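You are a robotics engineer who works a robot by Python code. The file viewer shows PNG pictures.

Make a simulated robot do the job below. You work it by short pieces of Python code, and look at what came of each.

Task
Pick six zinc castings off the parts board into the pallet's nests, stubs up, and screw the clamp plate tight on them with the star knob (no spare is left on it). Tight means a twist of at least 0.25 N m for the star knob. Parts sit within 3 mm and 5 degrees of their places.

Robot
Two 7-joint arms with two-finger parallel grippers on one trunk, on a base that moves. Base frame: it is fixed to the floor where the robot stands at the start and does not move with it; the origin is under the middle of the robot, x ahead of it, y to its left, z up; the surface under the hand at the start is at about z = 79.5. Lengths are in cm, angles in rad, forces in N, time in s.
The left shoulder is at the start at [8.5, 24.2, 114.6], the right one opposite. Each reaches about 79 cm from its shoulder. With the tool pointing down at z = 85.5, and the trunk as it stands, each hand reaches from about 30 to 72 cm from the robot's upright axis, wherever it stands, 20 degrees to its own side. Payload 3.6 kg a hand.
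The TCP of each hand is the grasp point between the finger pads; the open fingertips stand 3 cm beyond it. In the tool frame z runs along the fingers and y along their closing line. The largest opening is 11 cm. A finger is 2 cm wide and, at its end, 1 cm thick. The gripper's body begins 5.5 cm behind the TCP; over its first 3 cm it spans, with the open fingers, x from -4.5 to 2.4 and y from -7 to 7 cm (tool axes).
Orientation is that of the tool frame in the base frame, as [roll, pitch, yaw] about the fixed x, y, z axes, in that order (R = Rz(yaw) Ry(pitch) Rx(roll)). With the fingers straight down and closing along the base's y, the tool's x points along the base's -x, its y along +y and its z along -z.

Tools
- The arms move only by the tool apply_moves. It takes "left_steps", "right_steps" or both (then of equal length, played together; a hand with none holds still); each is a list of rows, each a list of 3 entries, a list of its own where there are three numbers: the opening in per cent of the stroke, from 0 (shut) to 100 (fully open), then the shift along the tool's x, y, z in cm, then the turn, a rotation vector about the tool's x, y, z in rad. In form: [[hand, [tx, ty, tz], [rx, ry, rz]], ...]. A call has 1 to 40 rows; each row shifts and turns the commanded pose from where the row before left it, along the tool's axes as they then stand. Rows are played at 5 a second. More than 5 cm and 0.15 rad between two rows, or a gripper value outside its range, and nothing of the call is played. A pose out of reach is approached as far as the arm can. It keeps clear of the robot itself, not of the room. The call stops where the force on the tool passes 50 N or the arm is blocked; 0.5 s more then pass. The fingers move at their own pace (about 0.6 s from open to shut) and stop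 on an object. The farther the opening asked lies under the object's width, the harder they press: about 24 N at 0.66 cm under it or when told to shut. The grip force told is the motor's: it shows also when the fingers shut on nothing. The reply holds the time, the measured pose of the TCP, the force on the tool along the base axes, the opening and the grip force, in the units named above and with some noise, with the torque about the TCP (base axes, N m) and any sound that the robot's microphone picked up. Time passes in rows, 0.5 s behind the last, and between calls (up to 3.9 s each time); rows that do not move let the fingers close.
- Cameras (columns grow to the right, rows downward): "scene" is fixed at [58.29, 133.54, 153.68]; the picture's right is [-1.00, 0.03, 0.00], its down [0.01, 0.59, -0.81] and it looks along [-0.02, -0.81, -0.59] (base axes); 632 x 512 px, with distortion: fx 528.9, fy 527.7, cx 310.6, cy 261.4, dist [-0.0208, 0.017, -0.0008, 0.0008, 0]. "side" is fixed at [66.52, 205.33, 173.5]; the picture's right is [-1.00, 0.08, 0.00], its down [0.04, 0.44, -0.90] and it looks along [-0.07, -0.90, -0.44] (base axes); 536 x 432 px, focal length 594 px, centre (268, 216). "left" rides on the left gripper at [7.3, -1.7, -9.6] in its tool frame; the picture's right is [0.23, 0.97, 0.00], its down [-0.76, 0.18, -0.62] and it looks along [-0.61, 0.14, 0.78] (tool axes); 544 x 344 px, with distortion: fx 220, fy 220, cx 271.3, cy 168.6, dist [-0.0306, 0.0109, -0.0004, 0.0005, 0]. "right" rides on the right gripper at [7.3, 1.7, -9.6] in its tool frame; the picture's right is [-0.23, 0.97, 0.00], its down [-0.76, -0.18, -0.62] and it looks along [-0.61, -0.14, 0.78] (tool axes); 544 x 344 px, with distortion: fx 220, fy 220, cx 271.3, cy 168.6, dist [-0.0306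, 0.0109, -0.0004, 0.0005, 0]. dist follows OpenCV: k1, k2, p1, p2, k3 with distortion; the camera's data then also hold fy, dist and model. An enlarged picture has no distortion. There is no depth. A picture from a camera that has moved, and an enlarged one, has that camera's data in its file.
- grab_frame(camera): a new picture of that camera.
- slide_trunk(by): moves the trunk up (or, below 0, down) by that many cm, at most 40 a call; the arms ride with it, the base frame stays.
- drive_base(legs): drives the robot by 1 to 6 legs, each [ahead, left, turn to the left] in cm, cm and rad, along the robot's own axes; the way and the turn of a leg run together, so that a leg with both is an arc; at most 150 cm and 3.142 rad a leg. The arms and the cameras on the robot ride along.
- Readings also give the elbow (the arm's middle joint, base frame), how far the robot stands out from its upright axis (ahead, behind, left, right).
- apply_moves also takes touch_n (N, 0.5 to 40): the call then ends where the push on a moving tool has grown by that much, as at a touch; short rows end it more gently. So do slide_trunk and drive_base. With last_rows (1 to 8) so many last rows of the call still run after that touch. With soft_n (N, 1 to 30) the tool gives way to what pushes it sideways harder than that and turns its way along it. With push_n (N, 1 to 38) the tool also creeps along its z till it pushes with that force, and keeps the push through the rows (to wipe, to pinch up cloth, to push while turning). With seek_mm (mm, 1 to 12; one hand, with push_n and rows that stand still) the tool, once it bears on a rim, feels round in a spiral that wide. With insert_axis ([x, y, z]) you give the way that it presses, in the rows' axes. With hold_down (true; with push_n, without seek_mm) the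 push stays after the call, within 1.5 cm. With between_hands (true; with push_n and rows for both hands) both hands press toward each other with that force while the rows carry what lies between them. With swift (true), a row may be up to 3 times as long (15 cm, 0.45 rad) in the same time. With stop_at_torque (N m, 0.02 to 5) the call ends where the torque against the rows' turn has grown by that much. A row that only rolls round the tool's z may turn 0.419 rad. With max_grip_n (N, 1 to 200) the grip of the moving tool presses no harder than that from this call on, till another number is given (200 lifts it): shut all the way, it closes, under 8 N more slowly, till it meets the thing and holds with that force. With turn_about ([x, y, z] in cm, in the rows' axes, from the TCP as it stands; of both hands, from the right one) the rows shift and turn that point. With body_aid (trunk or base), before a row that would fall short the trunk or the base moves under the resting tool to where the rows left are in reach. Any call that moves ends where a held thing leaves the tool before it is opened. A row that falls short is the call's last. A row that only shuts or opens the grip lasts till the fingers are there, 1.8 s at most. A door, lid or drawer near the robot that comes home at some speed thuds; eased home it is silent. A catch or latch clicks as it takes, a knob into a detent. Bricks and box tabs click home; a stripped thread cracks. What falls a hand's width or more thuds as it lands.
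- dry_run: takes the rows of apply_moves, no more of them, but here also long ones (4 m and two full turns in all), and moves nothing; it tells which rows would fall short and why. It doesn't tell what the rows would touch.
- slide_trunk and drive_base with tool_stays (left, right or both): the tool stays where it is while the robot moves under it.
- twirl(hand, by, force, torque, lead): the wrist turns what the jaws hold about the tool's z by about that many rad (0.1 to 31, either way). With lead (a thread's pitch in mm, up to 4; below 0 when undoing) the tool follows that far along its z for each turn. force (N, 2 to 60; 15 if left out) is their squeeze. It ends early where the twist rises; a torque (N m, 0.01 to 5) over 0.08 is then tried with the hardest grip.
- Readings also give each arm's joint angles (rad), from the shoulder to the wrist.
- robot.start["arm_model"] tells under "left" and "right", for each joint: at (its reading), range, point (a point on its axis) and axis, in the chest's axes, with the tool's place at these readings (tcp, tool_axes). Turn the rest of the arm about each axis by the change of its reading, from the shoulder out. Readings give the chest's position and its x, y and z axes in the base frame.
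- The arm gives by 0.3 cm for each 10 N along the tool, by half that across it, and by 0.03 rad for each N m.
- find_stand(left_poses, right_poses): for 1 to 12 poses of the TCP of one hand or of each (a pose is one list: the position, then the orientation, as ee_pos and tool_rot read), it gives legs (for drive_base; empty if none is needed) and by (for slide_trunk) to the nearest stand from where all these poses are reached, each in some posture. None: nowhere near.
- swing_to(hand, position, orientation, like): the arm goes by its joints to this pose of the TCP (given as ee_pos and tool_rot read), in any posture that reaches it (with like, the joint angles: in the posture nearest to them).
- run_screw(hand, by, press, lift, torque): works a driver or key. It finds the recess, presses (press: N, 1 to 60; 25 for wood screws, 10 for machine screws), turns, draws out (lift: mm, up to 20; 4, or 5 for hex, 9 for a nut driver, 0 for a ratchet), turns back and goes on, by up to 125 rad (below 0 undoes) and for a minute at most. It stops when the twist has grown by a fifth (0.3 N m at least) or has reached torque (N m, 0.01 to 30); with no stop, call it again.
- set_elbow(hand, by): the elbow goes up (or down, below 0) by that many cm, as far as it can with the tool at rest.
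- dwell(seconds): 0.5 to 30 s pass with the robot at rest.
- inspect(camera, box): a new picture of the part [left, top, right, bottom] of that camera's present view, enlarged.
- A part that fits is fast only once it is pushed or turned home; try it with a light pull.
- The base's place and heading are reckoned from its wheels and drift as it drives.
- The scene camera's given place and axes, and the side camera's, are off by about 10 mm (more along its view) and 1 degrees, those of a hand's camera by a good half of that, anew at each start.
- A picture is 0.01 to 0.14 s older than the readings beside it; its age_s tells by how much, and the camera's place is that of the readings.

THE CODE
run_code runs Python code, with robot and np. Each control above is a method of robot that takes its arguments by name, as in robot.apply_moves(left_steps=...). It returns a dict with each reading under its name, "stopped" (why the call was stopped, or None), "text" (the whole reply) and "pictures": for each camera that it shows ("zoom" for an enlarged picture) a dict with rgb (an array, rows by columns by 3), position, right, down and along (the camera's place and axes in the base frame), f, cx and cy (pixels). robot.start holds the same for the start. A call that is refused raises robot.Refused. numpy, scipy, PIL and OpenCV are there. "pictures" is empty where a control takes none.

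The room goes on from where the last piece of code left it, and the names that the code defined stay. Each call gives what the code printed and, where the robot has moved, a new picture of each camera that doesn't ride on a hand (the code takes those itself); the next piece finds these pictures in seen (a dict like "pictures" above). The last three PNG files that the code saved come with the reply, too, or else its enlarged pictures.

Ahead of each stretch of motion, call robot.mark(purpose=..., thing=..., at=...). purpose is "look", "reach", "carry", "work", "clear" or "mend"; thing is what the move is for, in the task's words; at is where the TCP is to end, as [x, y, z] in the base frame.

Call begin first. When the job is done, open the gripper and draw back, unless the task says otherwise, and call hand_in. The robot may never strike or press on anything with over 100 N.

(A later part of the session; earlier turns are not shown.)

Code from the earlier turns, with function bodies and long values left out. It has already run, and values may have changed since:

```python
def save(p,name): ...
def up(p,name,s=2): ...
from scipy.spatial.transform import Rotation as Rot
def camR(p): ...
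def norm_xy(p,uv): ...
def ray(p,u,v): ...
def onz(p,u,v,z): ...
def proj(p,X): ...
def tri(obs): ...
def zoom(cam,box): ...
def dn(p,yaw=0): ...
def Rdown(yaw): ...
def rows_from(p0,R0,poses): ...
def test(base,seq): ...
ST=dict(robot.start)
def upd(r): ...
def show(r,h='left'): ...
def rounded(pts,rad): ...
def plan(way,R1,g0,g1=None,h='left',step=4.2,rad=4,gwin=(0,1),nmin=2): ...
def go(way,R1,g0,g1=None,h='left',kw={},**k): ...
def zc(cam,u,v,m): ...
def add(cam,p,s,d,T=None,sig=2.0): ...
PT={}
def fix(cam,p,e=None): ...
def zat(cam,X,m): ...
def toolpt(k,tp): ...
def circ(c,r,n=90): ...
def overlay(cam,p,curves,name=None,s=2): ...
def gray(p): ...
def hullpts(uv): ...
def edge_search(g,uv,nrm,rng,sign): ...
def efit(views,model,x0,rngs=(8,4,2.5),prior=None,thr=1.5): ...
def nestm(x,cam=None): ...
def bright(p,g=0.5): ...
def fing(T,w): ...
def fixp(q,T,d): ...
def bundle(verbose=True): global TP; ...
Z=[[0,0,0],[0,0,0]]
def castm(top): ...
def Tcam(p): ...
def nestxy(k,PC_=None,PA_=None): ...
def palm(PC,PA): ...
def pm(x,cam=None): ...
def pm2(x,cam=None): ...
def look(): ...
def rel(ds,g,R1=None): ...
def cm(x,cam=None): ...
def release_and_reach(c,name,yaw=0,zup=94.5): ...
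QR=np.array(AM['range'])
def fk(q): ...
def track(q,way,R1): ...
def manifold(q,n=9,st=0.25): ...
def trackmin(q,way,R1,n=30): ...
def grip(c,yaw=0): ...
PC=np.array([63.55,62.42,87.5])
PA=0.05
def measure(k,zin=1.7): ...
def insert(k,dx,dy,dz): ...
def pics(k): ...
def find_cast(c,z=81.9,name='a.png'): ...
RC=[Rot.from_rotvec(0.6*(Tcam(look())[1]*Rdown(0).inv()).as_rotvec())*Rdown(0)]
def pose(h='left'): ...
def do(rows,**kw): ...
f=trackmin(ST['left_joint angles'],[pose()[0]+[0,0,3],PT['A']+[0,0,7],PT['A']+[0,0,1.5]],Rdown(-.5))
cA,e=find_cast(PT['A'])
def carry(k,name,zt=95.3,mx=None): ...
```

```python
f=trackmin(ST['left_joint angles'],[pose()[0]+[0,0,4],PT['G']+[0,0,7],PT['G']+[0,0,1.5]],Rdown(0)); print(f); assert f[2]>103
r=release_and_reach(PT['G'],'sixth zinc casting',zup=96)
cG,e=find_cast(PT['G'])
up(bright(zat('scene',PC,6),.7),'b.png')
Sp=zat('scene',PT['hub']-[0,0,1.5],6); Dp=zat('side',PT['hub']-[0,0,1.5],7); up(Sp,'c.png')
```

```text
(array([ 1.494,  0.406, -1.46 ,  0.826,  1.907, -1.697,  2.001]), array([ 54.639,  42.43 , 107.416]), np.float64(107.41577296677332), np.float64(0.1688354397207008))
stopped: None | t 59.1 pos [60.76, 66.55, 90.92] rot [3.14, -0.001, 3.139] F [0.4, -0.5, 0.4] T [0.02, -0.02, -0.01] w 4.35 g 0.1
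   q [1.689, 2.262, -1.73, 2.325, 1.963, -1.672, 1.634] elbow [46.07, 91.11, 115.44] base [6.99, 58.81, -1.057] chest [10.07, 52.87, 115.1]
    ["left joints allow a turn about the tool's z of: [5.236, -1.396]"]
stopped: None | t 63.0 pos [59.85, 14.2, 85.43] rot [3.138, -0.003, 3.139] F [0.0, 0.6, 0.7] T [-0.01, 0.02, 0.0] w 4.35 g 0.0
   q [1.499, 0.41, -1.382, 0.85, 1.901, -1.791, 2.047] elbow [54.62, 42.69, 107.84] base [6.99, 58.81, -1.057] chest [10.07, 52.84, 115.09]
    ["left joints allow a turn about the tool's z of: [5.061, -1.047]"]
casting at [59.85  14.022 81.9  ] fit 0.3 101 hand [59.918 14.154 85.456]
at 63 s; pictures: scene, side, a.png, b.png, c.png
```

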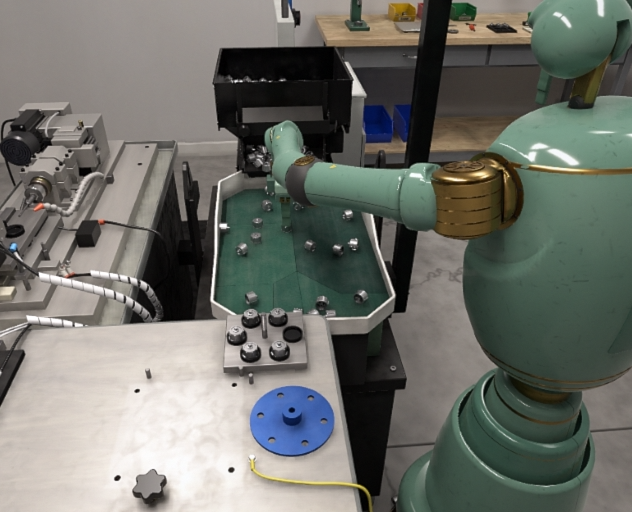

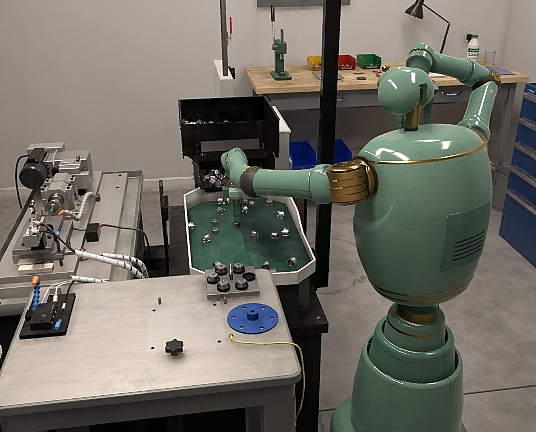

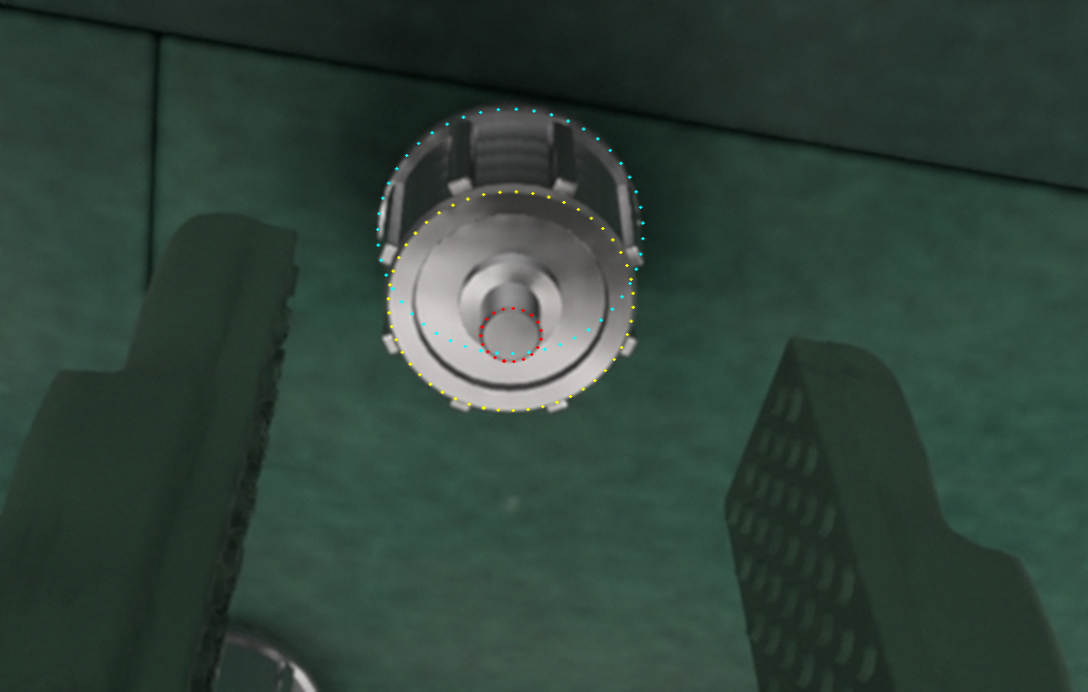

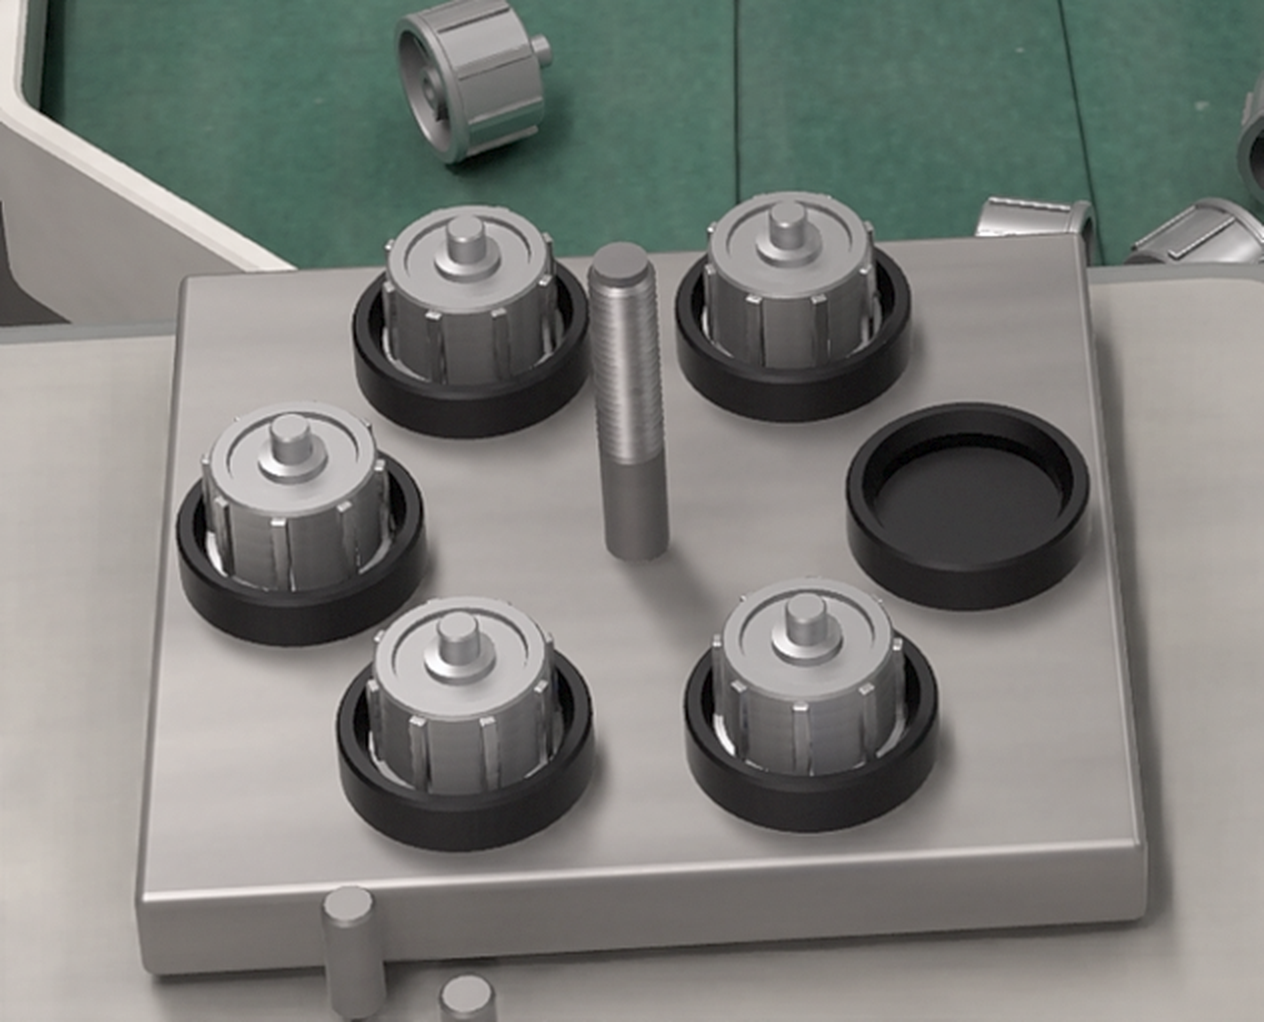

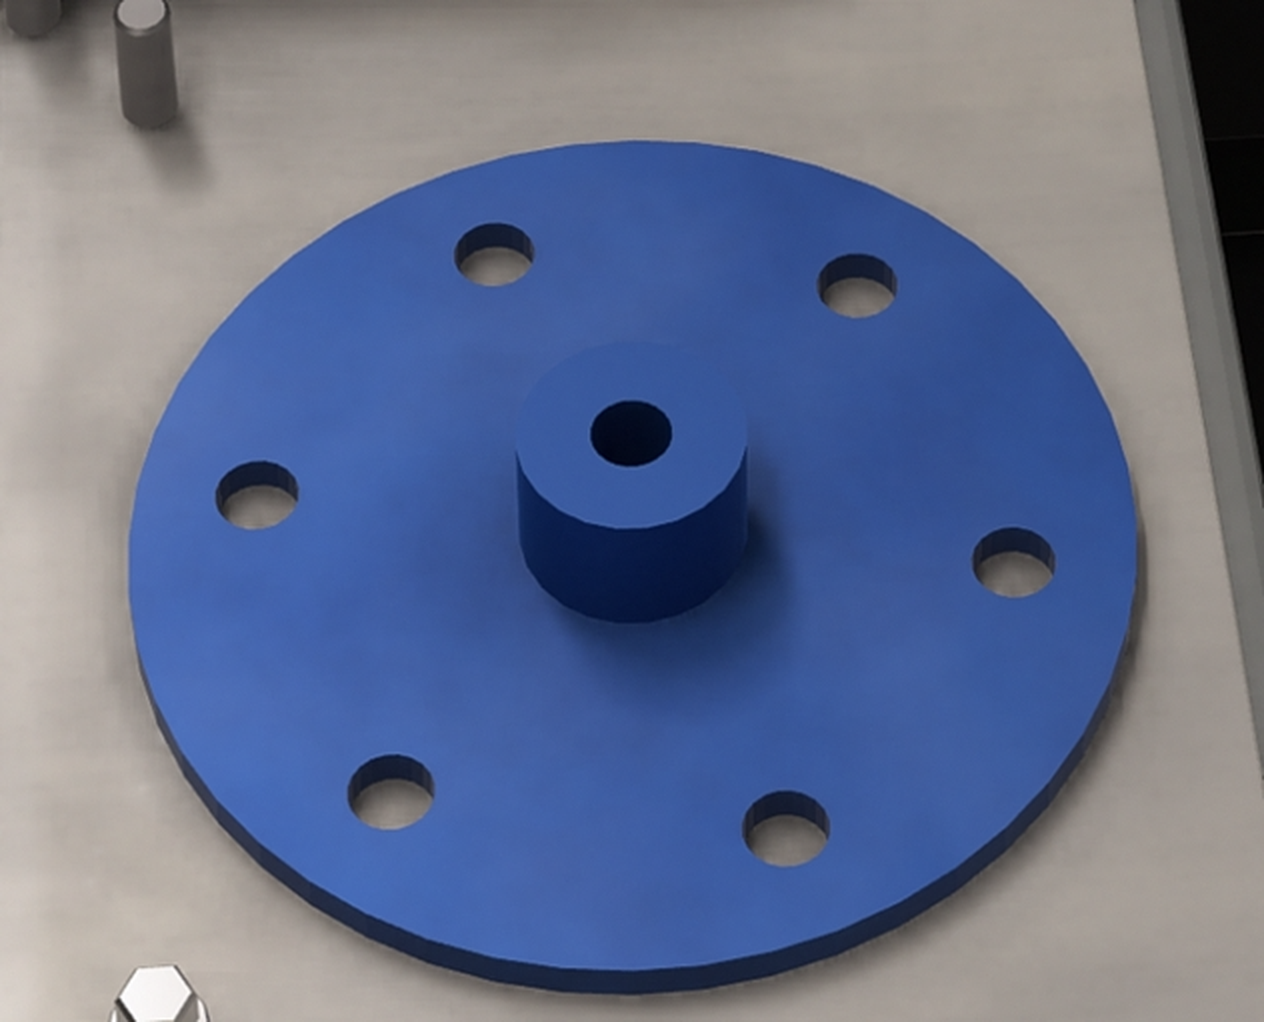

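```python
r=grip(cG)
if 2.5<ST['left_gripper_width']<2.9:
    r=carry(3,'sixth zinc casting into its nest',zt=95.3); d=measure(3,1.6)
```

```text
stopped: None | t 65.4 pos [59.74, 14.04, 83.52] rot [3.136, -0.003, 3.141] F [0.1, -0.2, -1.3] T [0.01, 0.05, 0.0] w 2.7 g 19.0
   q [1.47, 0.382, -1.381, 0.801, 1.866, -1.747, 2.007] elbow [54.09, 42.22, 107.25] base [6.99, 58.81, -1.057] chest [10.08, 52.83, 115.08]
    ["left joints allow a turn about the tool's z of: [4.887, -1.047]"]
elbow forecast (array([ 49.158,  89.125, 116.718]), np.float64(106.86277362067392), np.float64(0.08368309657259143))
every row is in reach
stopped: None | t 69.0 pos [58.65, 62.2, 92.6] rot [-3.14, -0.003, 3.14] F [0.8, 0.2, -0.2] T [-0.02, 0.0, -0.01] w 2.7 g 19.3
   q [1.616, 2.15, -1.623, 2.424, 2.004, -1.681, 1.848] elbow [49.3, 89.25, 116.7] base [6.99, 58.81, -1.057] chest [10.06, 52.88, 115.12]
    ["left joints allow a turn about the tool's z of: [5.411, -1.222]"]
pallet [63.824 62.537 87.593  0.05   1.825] 0.77 116 
casting [58.641 62.214 91.037] 0.27 94 in hand [-0.001 -0.018  1.605] hand [58.638 62.235 92.642] 
delta [ 0.12   0.074 -1.674]
at 69 s; pictures: scene, side, a.png, b.png
```

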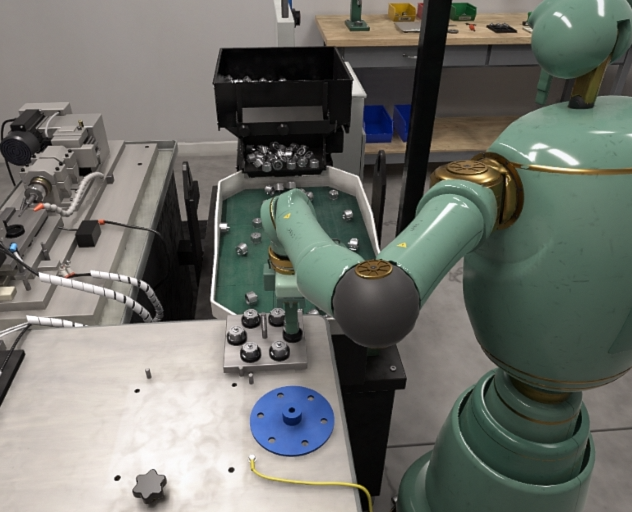

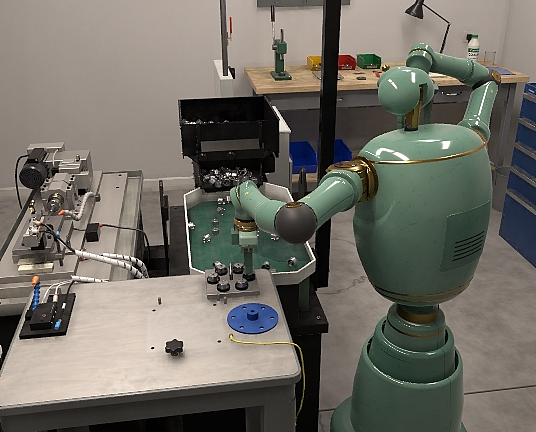

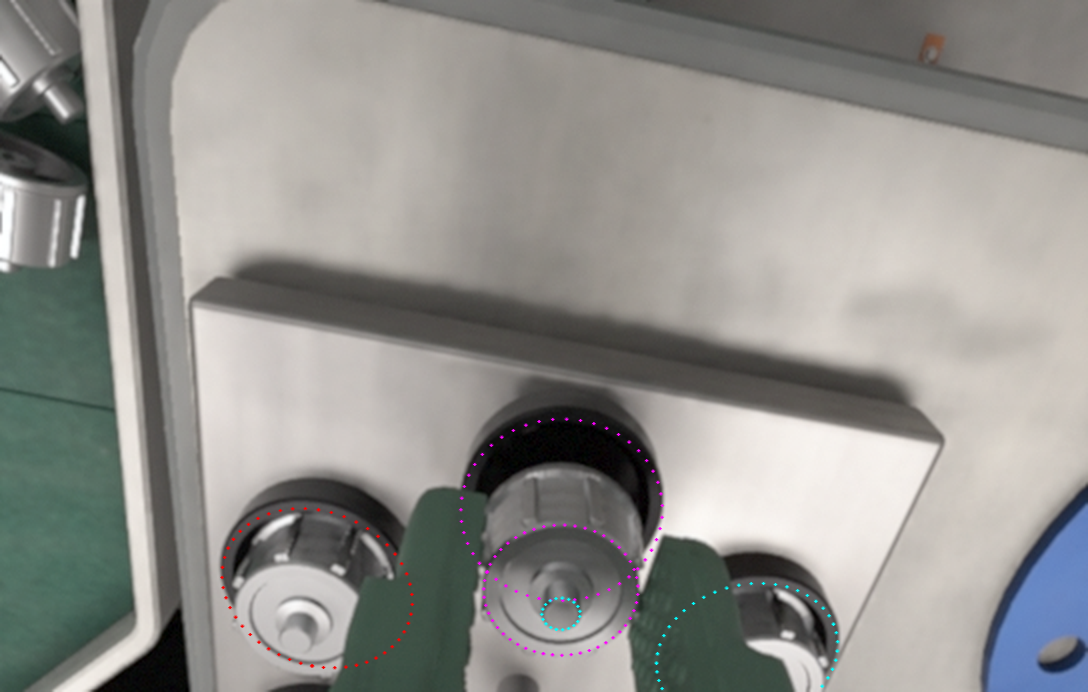

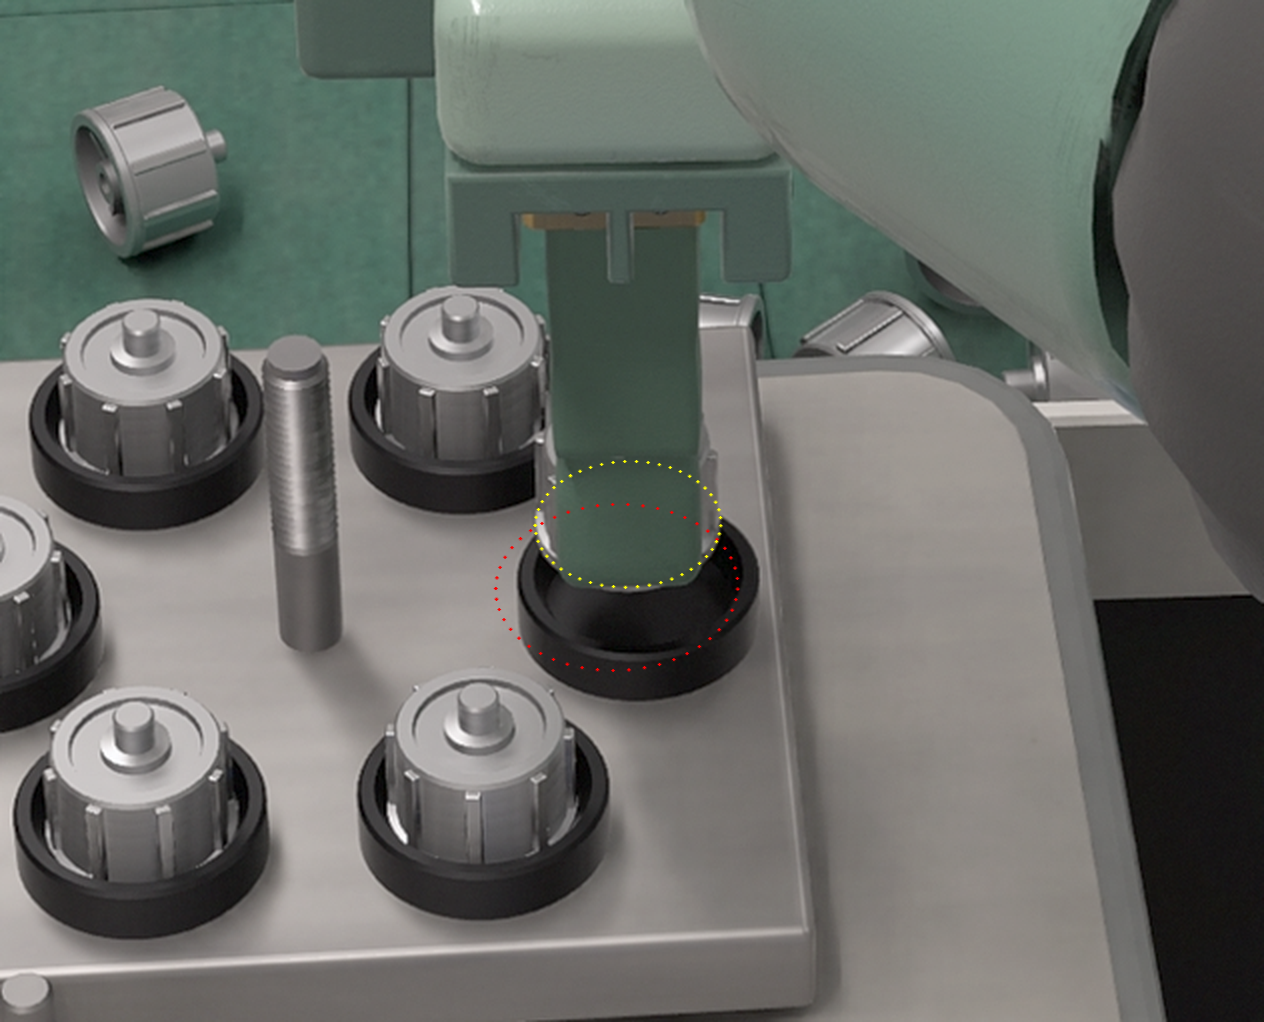

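```python
pw=zc('left',272,110,2.2)
def pm3(x,cam=None): return [(np.r_[nestxy(k,x[:3],x[3]),x[2]-0.84],1.833,'near',1) for k in (2,3,4)]
xp,e,n=efit([('left',pw)],pm3,np.r_[PC+[.05,0,0],PA],rngs=(6,3,2),thr=4,prior=[1,1,.01,.001]); print(xp,e,n,nestxy(3,xp[:3],xp[3])-[58.641,62.214])
overlay('left',bright(pw,.6),[circ(np.r_[nestxy(k,xp[:3],xp[3]),xp[2]-h],1.83,50) for k in (2,3,4) for h in (0,.84)],'a.png');
```

```text
[63.658 62.496 87.501  0.05 ] 0.22718183302815337 68 [0.024 0.033]
at 69 s; pictures: a.png
```

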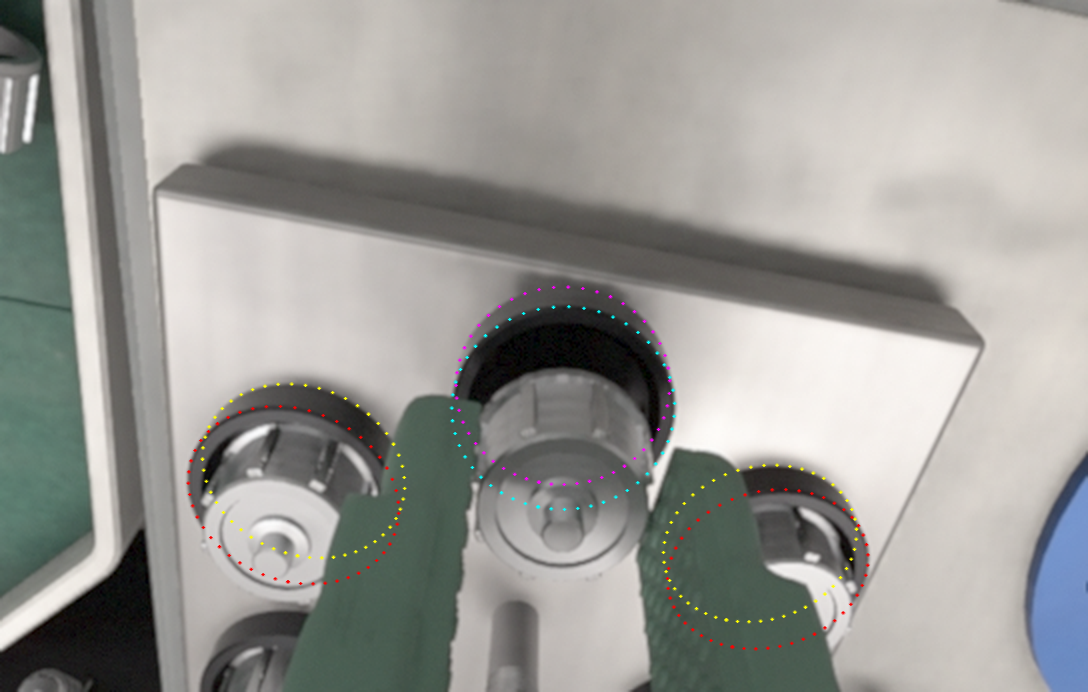

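```python
r=insert(3,-.07,.02,-1.6); pics(3)
def plm(x,cam=None):
    cx,cy,z,R,ang,ro,rh,hh,rb,rc,th=x; c=np.array([cx,cy,z]); out=[(c,ro,'far',1),(c-[0,0,th],ro,'near',1),(c+[0,0,hh],rb,'near',-1),(c,rb,'near',1),(c+[0,0,hh],rc,'all',1)]
    for k in range(6):
        h=c+R*np.array([np.cos(ang+k*np.pi/3),np.sin(ang+k*np.pi/3),0]); out+=[(h,rh,'far2',1),(h,rh,'near',-1)]
    return out
fs=fix('scene',Sp); H=np.array([onz(fs,u/2,v/2,85.5) for u,v in [(257,495),(391,792),(786,829),(1014,563),(858,286),(495,254)]]); c0=H.mean(0); print(c0,np.linalg.norm(H-c0,axis=1),np.arctan2(*(H-c0)[:,1::-1].T))
a0=np.arctan2(H[0,1]-H[3,1],H[0,0]-H[3,0])
PL,e,n=efit([('scene',Sp)],plm,np.r_[c0,5,a0,6.6,.55,1.9,1.5,.52,.5],rngs=(7,3,2),prior=[1,1,.001]+[1]*8); print(PL,e,n)
print(efit([('side',Dp)],plm,PL,rngs=(9,3,2),prior=[1,1,.001]+[1]*8))
overlay('scene',Sp,[circ(c,r_,40) for c,r_,_,_ in plm(PL)],'c.png');
```

```text
stopped: None | t 70.1 pos [58.49, 62.18, 91.0] rot [3.141, -0.001, 3.14] F [0.7, 0.6, 2.2] T [-0.01, -0.02, -0.03] w 2.7 g 18.6
   q [1.614, 2.14, -1.684, 2.421, 1.932, -1.627, 1.838] elbow [49.53, 88.93, 116.26] base [6.99, 58.81, -1.057] chest [10.05, 52.88, 115.12]
    ["left joints allow a turn about the tool's z of: [5.411, -1.222]"]
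hand [58.455 62.273 91.022]
[58.708 79.221 85.5  ] [4.968 4.969 4.977 4.963 4.969 4.983] [-0.138  0.911  1.956  3.002 -2.232 -1.187]
[58.71  79.217 85.5    4.972 -0.137  6.551  0.546  1.884  1.485  0.525  0.496] 0.22631531180959608 491
(array([58.721, 79.195, 85.5  ,  4.98 , -0.139,  6.511,  0.476,  1.833,  1.505,  0.522,  0.597]), 0.24675469879576806, 415)
at 70 s; pictures: scene, side, a.png, b.png, c.png
```

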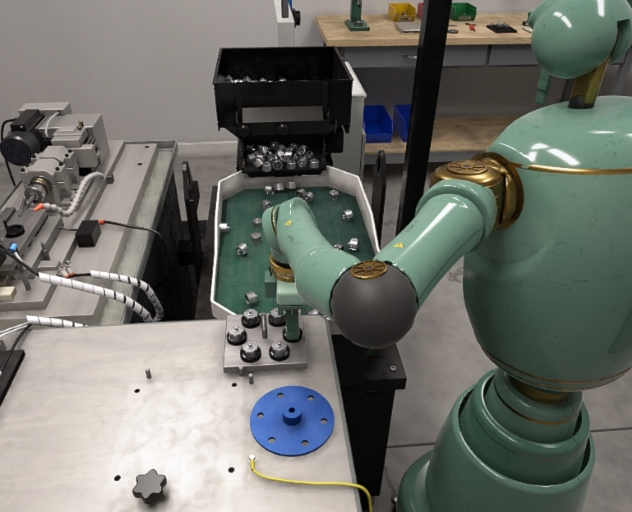

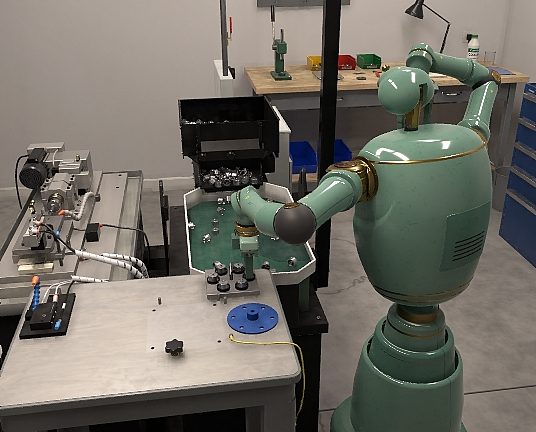

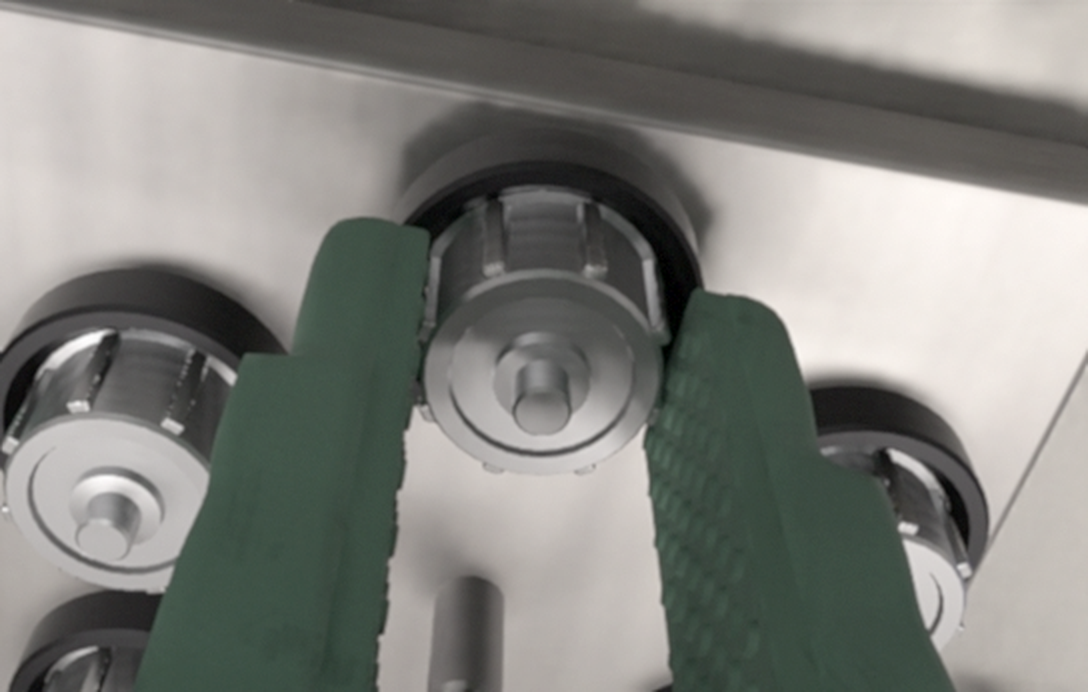

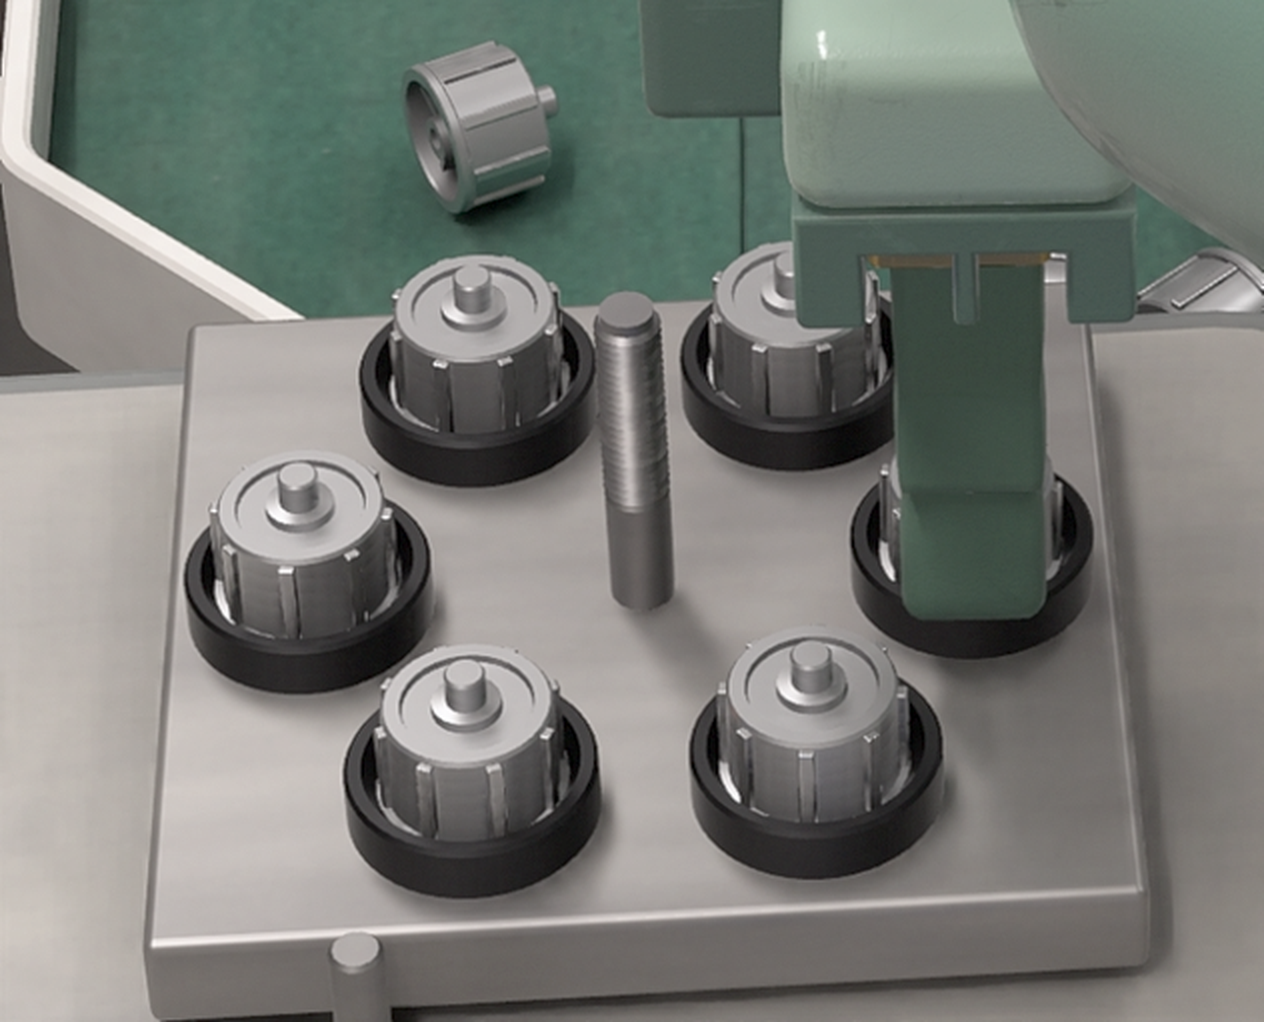

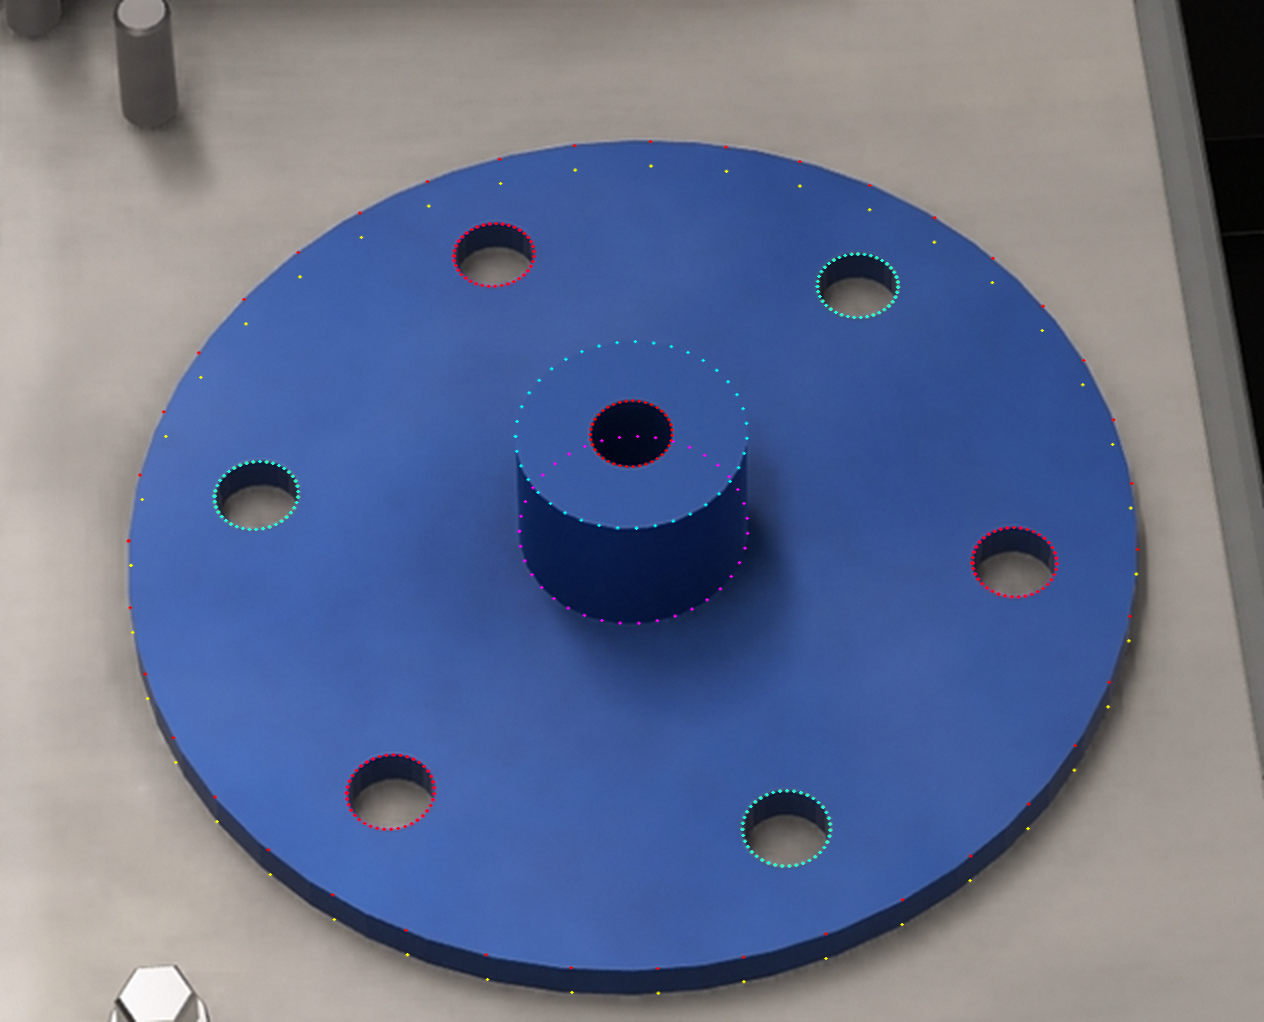

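```python
p0,R0_=pose()
way=[(p0[0],p0[1],94.3),(58.8,79.25,93.8),(58.8,79.25,91.2)]
f=trackmin(ST['left_joint angles'],way+[(58.8,79.25,88.8)],Rdown(-.185)); print(f)
QR0=QR.copy(); QR=QR+np.array([-.5,.5])
for q in manifold(f[0],12,.3):
    _,_,J,pts=fk(q); print(q.round(2),pts[3].round(1),'margin',np.minimum(q-QR0[:,0],QR0[:,1]-q).min().round(2))
QR=QR0
rows=plan(way,Rdown(-.185),40,44,rad=[1.8,2])
more=rows_from(way[-1],Rdown(-.185),[(44,(58.8,79.25,88.8),Rdown(-.185)),(0,(58.8,79.25,98),Rdown(-.185)),(0,(63.55,62.45,98),Rdown(0)),(0,(63.55,62.45,92.6),Rdown(0))])
print(robot.dry_run(left_steps=rows+more)['text'])
```

```text
(array([ 1.883,  2.667, -1.818,  2.217,  1.928, -1.802,  1.013]), array([ 34.035,  93.956, 110.65 ]), np.float64(110.6499066429183), np.float64(-0.10087448559339052))
[ 2.52  2.79 -1.72  2.22  2.73 -3.26  1.91] [34.1 87.1 94.9] margin -0.4
[ 2.53  2.79 -1.72  2.22  2.56 -3.09  1.74] [34.1 86.9 94.7] margin -0.23
[ 2.5   2.79 -1.73  2.22  2.39 -2.91  1.57] [34.  87.4 95.3] margin -0.22
[ 2.44  2.78 -1.74  2.22  2.25 -2.71  1.42] [33.7 88.4 96.6] margin -0.21
[ 2.34  2.76 -1.76  2.22  2.13 -2.49  1.29] [33.4 90.  99. ] margin -0.19
[ 2.2   2.73 -1.78  2.22  2.04 -2.26  1.18] [ 33.2  91.6 102.2] margin -0.17
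[ 2.05  2.7  -1.8   2.22  1.97 -2.03  1.09] [ 33.4  93.1 106.2] margin -0.14
[ 1.88  2.67 -1.82  2.22  1.93 -1.8   1.01] [ 34.   94.  110.6] margin -0.1
[ 1.71  2.63 -1.83  2.22  1.9  -1.58  0.95] [ 35.1  94.1 115.3] margin -0.06
[ 1.52  2.58 -1.83  2.22  1.88 -1.35  0.88] [ 36.7  93.5 119.8] margin -0.02
[ 1.33  2.54 -1.82  2.22  1.88 -1.14  0.82] [ 38.6  92.2 124.1] margin 0.02
[ 1.13  2.5  -1.8   2.22  1.89 -0.93  0.74] [ 40.9  90.1 127.8] margin 0.06
[ 0.94  2.47 -1.78  2.22  1.93 -0.73  0.65] [ 43.3  87.4 130.8] margin 0.1
[ 0.75  2.44 -1.75  2.22  2.01 -0.55  0.53] [ 45.6  84.5 133. ] margin 0.13
[ 0.59  2.42 -1.71  2.22  2.14 -0.41  0.37] [ 47.6  81.8 134.4] margin 0.15
[ 0.47  2.41 -1.69  2.22  2.32 -0.31  0.18] [ 49.1  79.8 135.1] margin 0.16
[ 0.39  2.4  -1.67  2.22  2.51 -0.26 -0.02] [ 50.1  78.3 135.4] margin 0.16
[ 0.33  2.4  -1.65  2.22  2.72 -0.23 -0.22] [ 50.8  77.1 135.5] margin 0.14
[ 0.28  2.4  -1.64  2.22  2.93 -0.21 -0.43] [ 51.4  76.2 135.6] margin -0.07
[ 0.23  2.39 -1.63  2.22  3.14 -0.2  -0.64] [ 51.9  75.3 135.6] margin -0.28
left hand would fall short: row 6, 10, 11 (row 6: joint 2 at its end (1 is at the shoulder); short by 3.0 cm and 0.017 rad; another posture of the arm reaches the last pose; with body_aid the robot looks for a place from which the rows are in reach)
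at 70 s; pictures: scene, side
```

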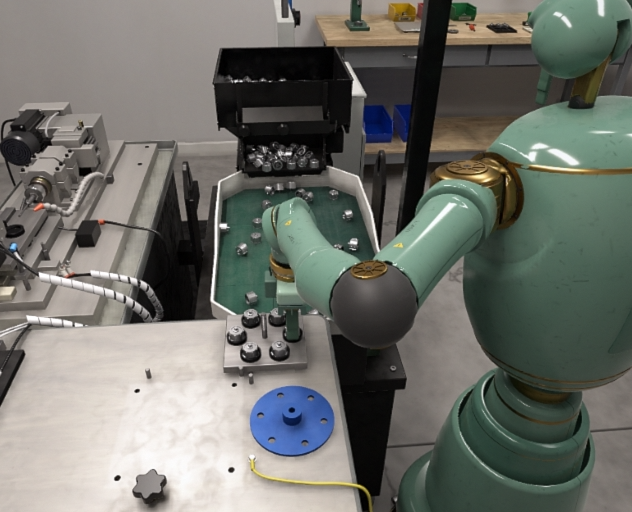

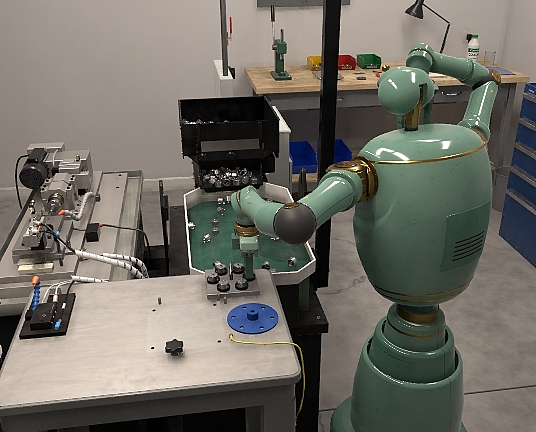

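```python
qa=trackmin(ST['left_joint angles'],[(p0[0],p0[1],96)],Rdown(0))[0]
for like in ([1.13,2.5,-1.8,2.22,1.89,-0.93,0.74],[0.94,2.47,-1.78,2.22,1.93,-0.73,0.65],[0.75,2.44,-1.75,2.22,2.01,-0.55,0.53]):
    qb=trackmin(like,[(58.8,79.25,93)],Rdown(-.185))[0]; print('qb',qb)
    print(np.array([fk(qa+(qb-qa)*t)[0]+3*fk(qa+(qb-qa)*t)[1][:,2] for t in np.linspace(0,1,7)]).round(1).tolist())
    q=qb
    for nm,w,y in [('grasp',[(58.8,79.25,88.8)],-.185),('over stud',[(58.8,79.25,98),(63.55,62.45,98)],0),('down',[(63.55,62.45,92.6)],0),('knob',[(63.55,62.45,97),(78,92,95),(78,92,89)],0),('stud',[(78,92,98),(63.55,62.45,99),(63.55,62.45,96)],0)]:
        q,el,zm,mg=trackmin(q,w,Rdown(y)); print('  ',nm,q.round(2),el.round(0),round(zm),round(mg,2))
```

```text
qb [ 1.087  2.596 -1.68   2.242  2.057 -1.017  0.684]
[[58.5, 62.3, 93.0], [57.9, 64.4, 91.5], [57.6, 66.8, 90.4], [57.6, 69.4, 89.7], [57.8, 72.3, 89.3], [58.2, 75.6, 89.4], [58.8, 79.3, 90.0]]
   grasp [ 1.13  2.5  -1.8   2.22  1.89 -0.93  0.74] [ 41.  90. 128.] 128 -0.03
   over stud [ 0.62  2.37 -0.98  2.24  2.29 -1.04  1.29] [ 49.  81. 134.] 128 -0.13
   down [ 0.56  2.25 -1.06  2.23  2.07 -0.9   1.37] [ 52.  80. 132.] 132 0.2
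   knob [ 1.22  2.05 -1.85  1.06  2.57 -1.27  0.22] [ 52.  86. 120.] 120 0.2
   stud [ 0.56  2.34 -1.    2.24  2.22 -0.95  1.29] [ 50.  80. 134.] 120 0.15
qb [ 0.923  2.581 -1.674  2.242  2.105 -0.844  0.578]
[[58.5, 62.3, 93.0], [57.4, 64.3, 91.3], [56.7, 66.5, 90.0], [56.6, 69.1, 89.2], [57.0, 72.0, 88.8], [57.7, 75.4, 89.1], [58.8, 79.3, 90.0]]
   grasp [ 0.94  2.47 -1.78  2.22  1.93 -0.73  0.65] [ 43.  87. 131.] 131 -0.02
   over stud [ 0.45  2.45 -0.96  2.24  2.38 -0.87  1.13] [ 49.  77. 137.] 131 -0.14
   down [ 0.33  2.34 -0.99  2.23  2.16 -0.69  1.22] [ 52.  76. 135.] 135 0.11
   knob [ 1.1   2.03 -1.85  1.06  2.68 -1.21  0.16] [ 53.  85. 121.] 121 0.13
   stud [ 0.39  2.43 -0.97  2.24  2.32 -0.78  1.13] [ 50.  76. 137.] 121 0.08
qb [ 0.774  2.569 -1.666  2.242  2.18  -0.696  0.457]
[[58.5, 62.3, 93.0], [56.8, 64.2, 91.1], [55.8, 66.3, 89.7], [55.6, 68.7, 88.8], [56.1, 71.7, 88.5], [57.2, 75.2, 88.8], [58.8, 79.3, 90.0]]
   grasp [ 0.75  2.44 -1.75  2.22  2.01 -0.55  0.53] [ 46.  85. 133.] 133 -0.0
   over stud [ 0.32  2.53 -0.95  2.24  2.5  -0.74  0.97] [ 49.  74. 139.] 133 -0.14
   down [ 0.16  2.42 -0.96  2.23  2.32 -0.53  1.02] [ 53.  72. 137.] 137 0.04
   knob [ 0.99  2.02 -1.84  1.06  2.78 -1.17  0.1 ] [ 54.  85. 122.] 122 0.06
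   stud [ 0.25  2.5  -0.96  2.24  2.45 -0.65  0.96] [ 50.  73. 138.] 122 0.01
at 70 s; pictures: none, as the robot has not moved
```

```python
for up_ in (6,9,12,15):
    dz=np.array([0,0,-up_]); q=np.array(ST['left_joint angles']); print('trunk up',up_)
    seq=[('pre',[(58.8,79.25,94),(58.8,79.25,91.2)],-.185),('grasp',[(58.8,79.25,88.8)],-.185),('over stud',[(58.8,79.25,91),(60,75,97.5),(63.55,62.45,97.5)],0),('down',[(63.55,62.45,92.6)],0),('knob',[(63.55,62.45,97),(78,92,95),(78,92,89)],0),('stud',[(78,92,95),(63.55,62.45,99),(63.55,62.45,96)],0)]
    for nm,w,y in seq:
        q,el,zm,mg=trackmin(q,[np.array(a)+dz for a in w],Rdown(y)); print('  ',nm,q.round(2),(el-dz).round(0),round(zm+up_),round(mg,2))
    print(robot.dry_run(left_steps=rows_from(p0,R0_,[(40,np.array(a)+dz,Rdown(y)) for nm,w,y in seq for a in w]))['text'])
print(robot.find_stand(left_poses=[dn((58.8,79.25,88.8),-.185),dn((58.8,79.25,98),-.185),dn((63.55,62.45,98)),dn((78,92,89))])['text'])
```

```text
trunk up 6
   pre [ 1.82  2.62 -1.95  2.18  1.78 -1.57  0.94] [ 35.  94. 118.] 118 -0.06
   grasp [ 1.87  2.62 -2.03  2.14  1.71 -1.55  0.92] [ 35.  94. 116.] 116 -0.06
   over stud [ 1.59  2.08 -1.63  2.23  1.99 -1.62  1.7 ] [ 51.  88. 123.] 116 -0.06
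   down [ 1.6   2.03 -1.81  2.19  1.82 -1.45  1.66] [ 52.  87. 122.] 122 0.28
   knob [ 2.04  2.11 -2.05  0.97  2.03 -1.55  0.41] [ 50.  88. 116.] 116 0.29
   stud [ 1.55  2.06 -1.66  2.22  1.94 -1.55  1.68] [ 51.  88. 123.] 116 0.28
every row is in reach
trunk up 9
   pre [ 1.84  2.6  -2.06  2.13  1.69 -1.48  0.91] [ 36.  94. 120.] 120 -0.04
   grasp [ 1.9   2.59 -2.13  2.09  1.62 -1.45  0.9 ] [ 36.  94. 119.] 119 -0.03
   over stud [ 1.67  2.06 -1.79  2.21  1.89 -1.57  1.69] [ 51.  88. 124.] 119 -0.03
   down [ 1.69  2.   -1.97  2.15  1.73 -1.39  1.65] [ 53.  87. 123.] 123 0.31
   knob [ 2.15  2.1  -2.17  0.9   2.01 -1.48  0.35] [ 51.  87. 117.] 117 0.31
   stud [ 1.63  2.04 -1.81  2.19  1.83 -1.48  1.67] [ 52.  87. 125.] 117 0.29
every row is in reach
trunk up 12
   pre [ 1.87  2.56 -2.16  2.08  1.6  -1.38  0.89] [ 37.  94. 122.] 122 -0.01
   grasp [ 1.93  2.56 -2.24  2.03  1.54 -1.35  0.87] [ 37.  93. 121.] 121 0.0
   over stud [ 1.75  2.04 -1.94  2.18  1.79 -1.5   1.67] [ 52.  87. 126.] 121 0.0
   down [ 1.77  1.97 -2.13  2.1   1.64 -1.31  1.64] [ 53.  86. 125.] 125 0.34
   knob [ 2.28  2.08 -2.32  0.81  1.98 -1.42  0.29] [ 52.  86. 118.] 118 0.25
   stud [ 1.7   2.01 -1.96  2.16  1.74 -1.41  1.65] [ 52.  87. 126.] 118 0.25
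every row is in reach
trunk up 15
   pre [ 1.9   2.53 -2.26  2.02  1.52 -1.29  0.87] [ 38.  93. 125.] 125 0.03
   grasp [ 1.96  2.52 -2.34  1.96  1.47 -1.25  0.85] [ 38.  93. 123.] 123 0.04
   over stud [ 1.83  2.01 -2.1   2.13  1.7  -1.43  1.65] [ 52.  87. 127.] 123 0.04
   down [ 1.87  1.93 -2.3   2.04  1.56 -1.23  1.63] [ 54.  85. 127.] 127 0.27
   knob [ 2.46  2.07 -2.47  0.68  1.96 -1.38  0.21] [ 52.  84. 119.] 119 0.1
   stud [ 1.76  1.97 -2.11  2.11  1.65 -1.33  1.64] [ 53.  86. 128.] 119 0.1
every row is in reach
legs: [[-7.5, 7.5, 0.0]]
by: 0.0
at 70 s; pictures: scene, side
```

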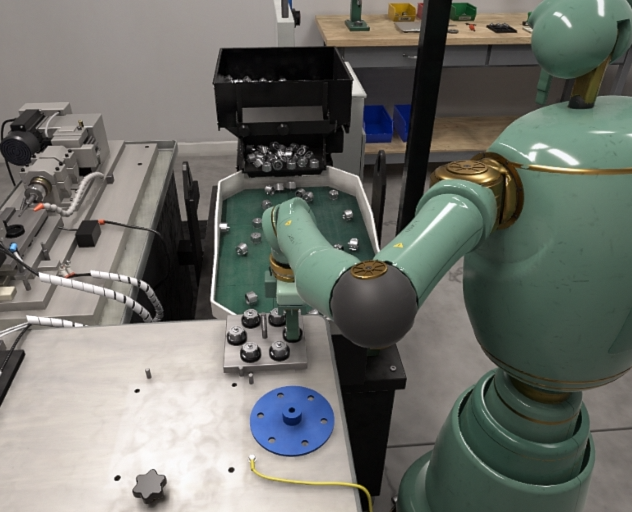

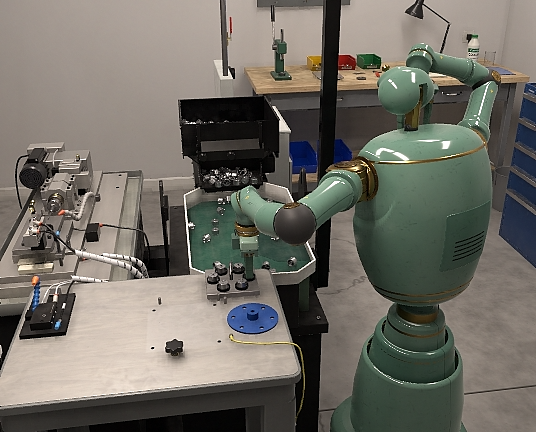

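```python
robot.mark(purpose='clear',thing='sixth zinc casting in its nest',at=[float(p0[0]),float(p0[1]),float(p0[2]+8)])
do([[40,*Z]])
r=upd(robot.slide_trunk(by=8)); show(r); print(r['chest axes'],r['trunk travel left (down, up)'])
RC[0]=Rot.from_rotvec(.5*(Tcam(look())[1]*RC[0].inv()).as_rotvec())*RC[0]
Lall=zc('left',272,130,2.2); Sall=zat('scene',PC,6); up(bright(Sall,.7),'c.png')
way=[(58.8,79.25,95),(58.8,79.25,91.3)]
rows=plan(way,Rdown(-.185),40,44,rad=4)
more=rows_from(way[-1],Rdown(-.185),[(44,(58.8,79.25,88.8),Rdown(-.185)),(0,(58.8,79.25,93),Rdown(-.185)),(0,(60,74,97.5),Rdown(-.1)),(0,(63.55,62.45,97.5),Rdown(0)),(0,(63.55,62.45,92.6),Rdown(0))])
tx=robot.dry_run(left_steps=rows+more)['text']; print(tx)
if 'every row' in tx:
    robot.mark(purpose='reach',thing='clamp plate',at=[58.8,79.25,88.8])
    r=do(rows); Lp=zc('left',272,120,2); overlay('left',Lp,[circ(c,r_,40) for c,r_,_,_ in plm(PL)],'a.png')
```

```text
stopped: None | t 70.7 pos [58.58, 62.17, 90.89] rot [3.141, -0.001, 3.14] F [-0.2, 0.1, -0.2] T [-0.01, -0.02, -0.02] w 4.37 g 0.1
   q [1.614, 2.138, -1.689, 2.419, 1.927, -1.623, 1.838] elbow [49.58, 88.76, 116.41] base [6.99, 58.81, -1.057] chest [10.06, 52.88, 115.12]
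    ["left joints allow a turn about the tool's z of: [5.411, -1.222]"]
stopped: None | t 72.3 pos [58.71, 62.16, 98.78] rot [-3.14, -0.005, 3.141] F [-0.1, 0.0, 0.0] T [0.0, 0.02, -0.02] w 4.37 g 0.2
   q [0.428, 2.194, -0.998, 2.363, 1.873, -0.869, 1.637] elbow [52.62, 81.37, 138.88] base [6.99, 58.81, -1.057] chest [8.82, 55.14, 123.15]
[[0.4835, -0.8682, -0.1114], [0.8737, 0.4865, 0.0], [0.0542, -0.0973, 0.9938]] [-34.4, 41.9]
every row is in reach
stopped: None | t 74.5 pos [58.73, 79.27, 91.49] rot [-3.139, -0.002, 2.954] F [-0.4, 0.7, 0.1] T [0.03, -0.02, 0.0] w 4.65 g 0.2
   q [0.726, 2.243, -1.785, 2.159, 1.723, -0.511, 0.834] elbow [48.71, 87.13, 136.54] base [6.99, 58.81, -1.057] chest [8.77, 55.2, 122.98]
    ["left joints allow a turn about the tool's z of: [3.84, -3.316]"]
at 74 s; pictures: scene, side, c.png, a.png
```

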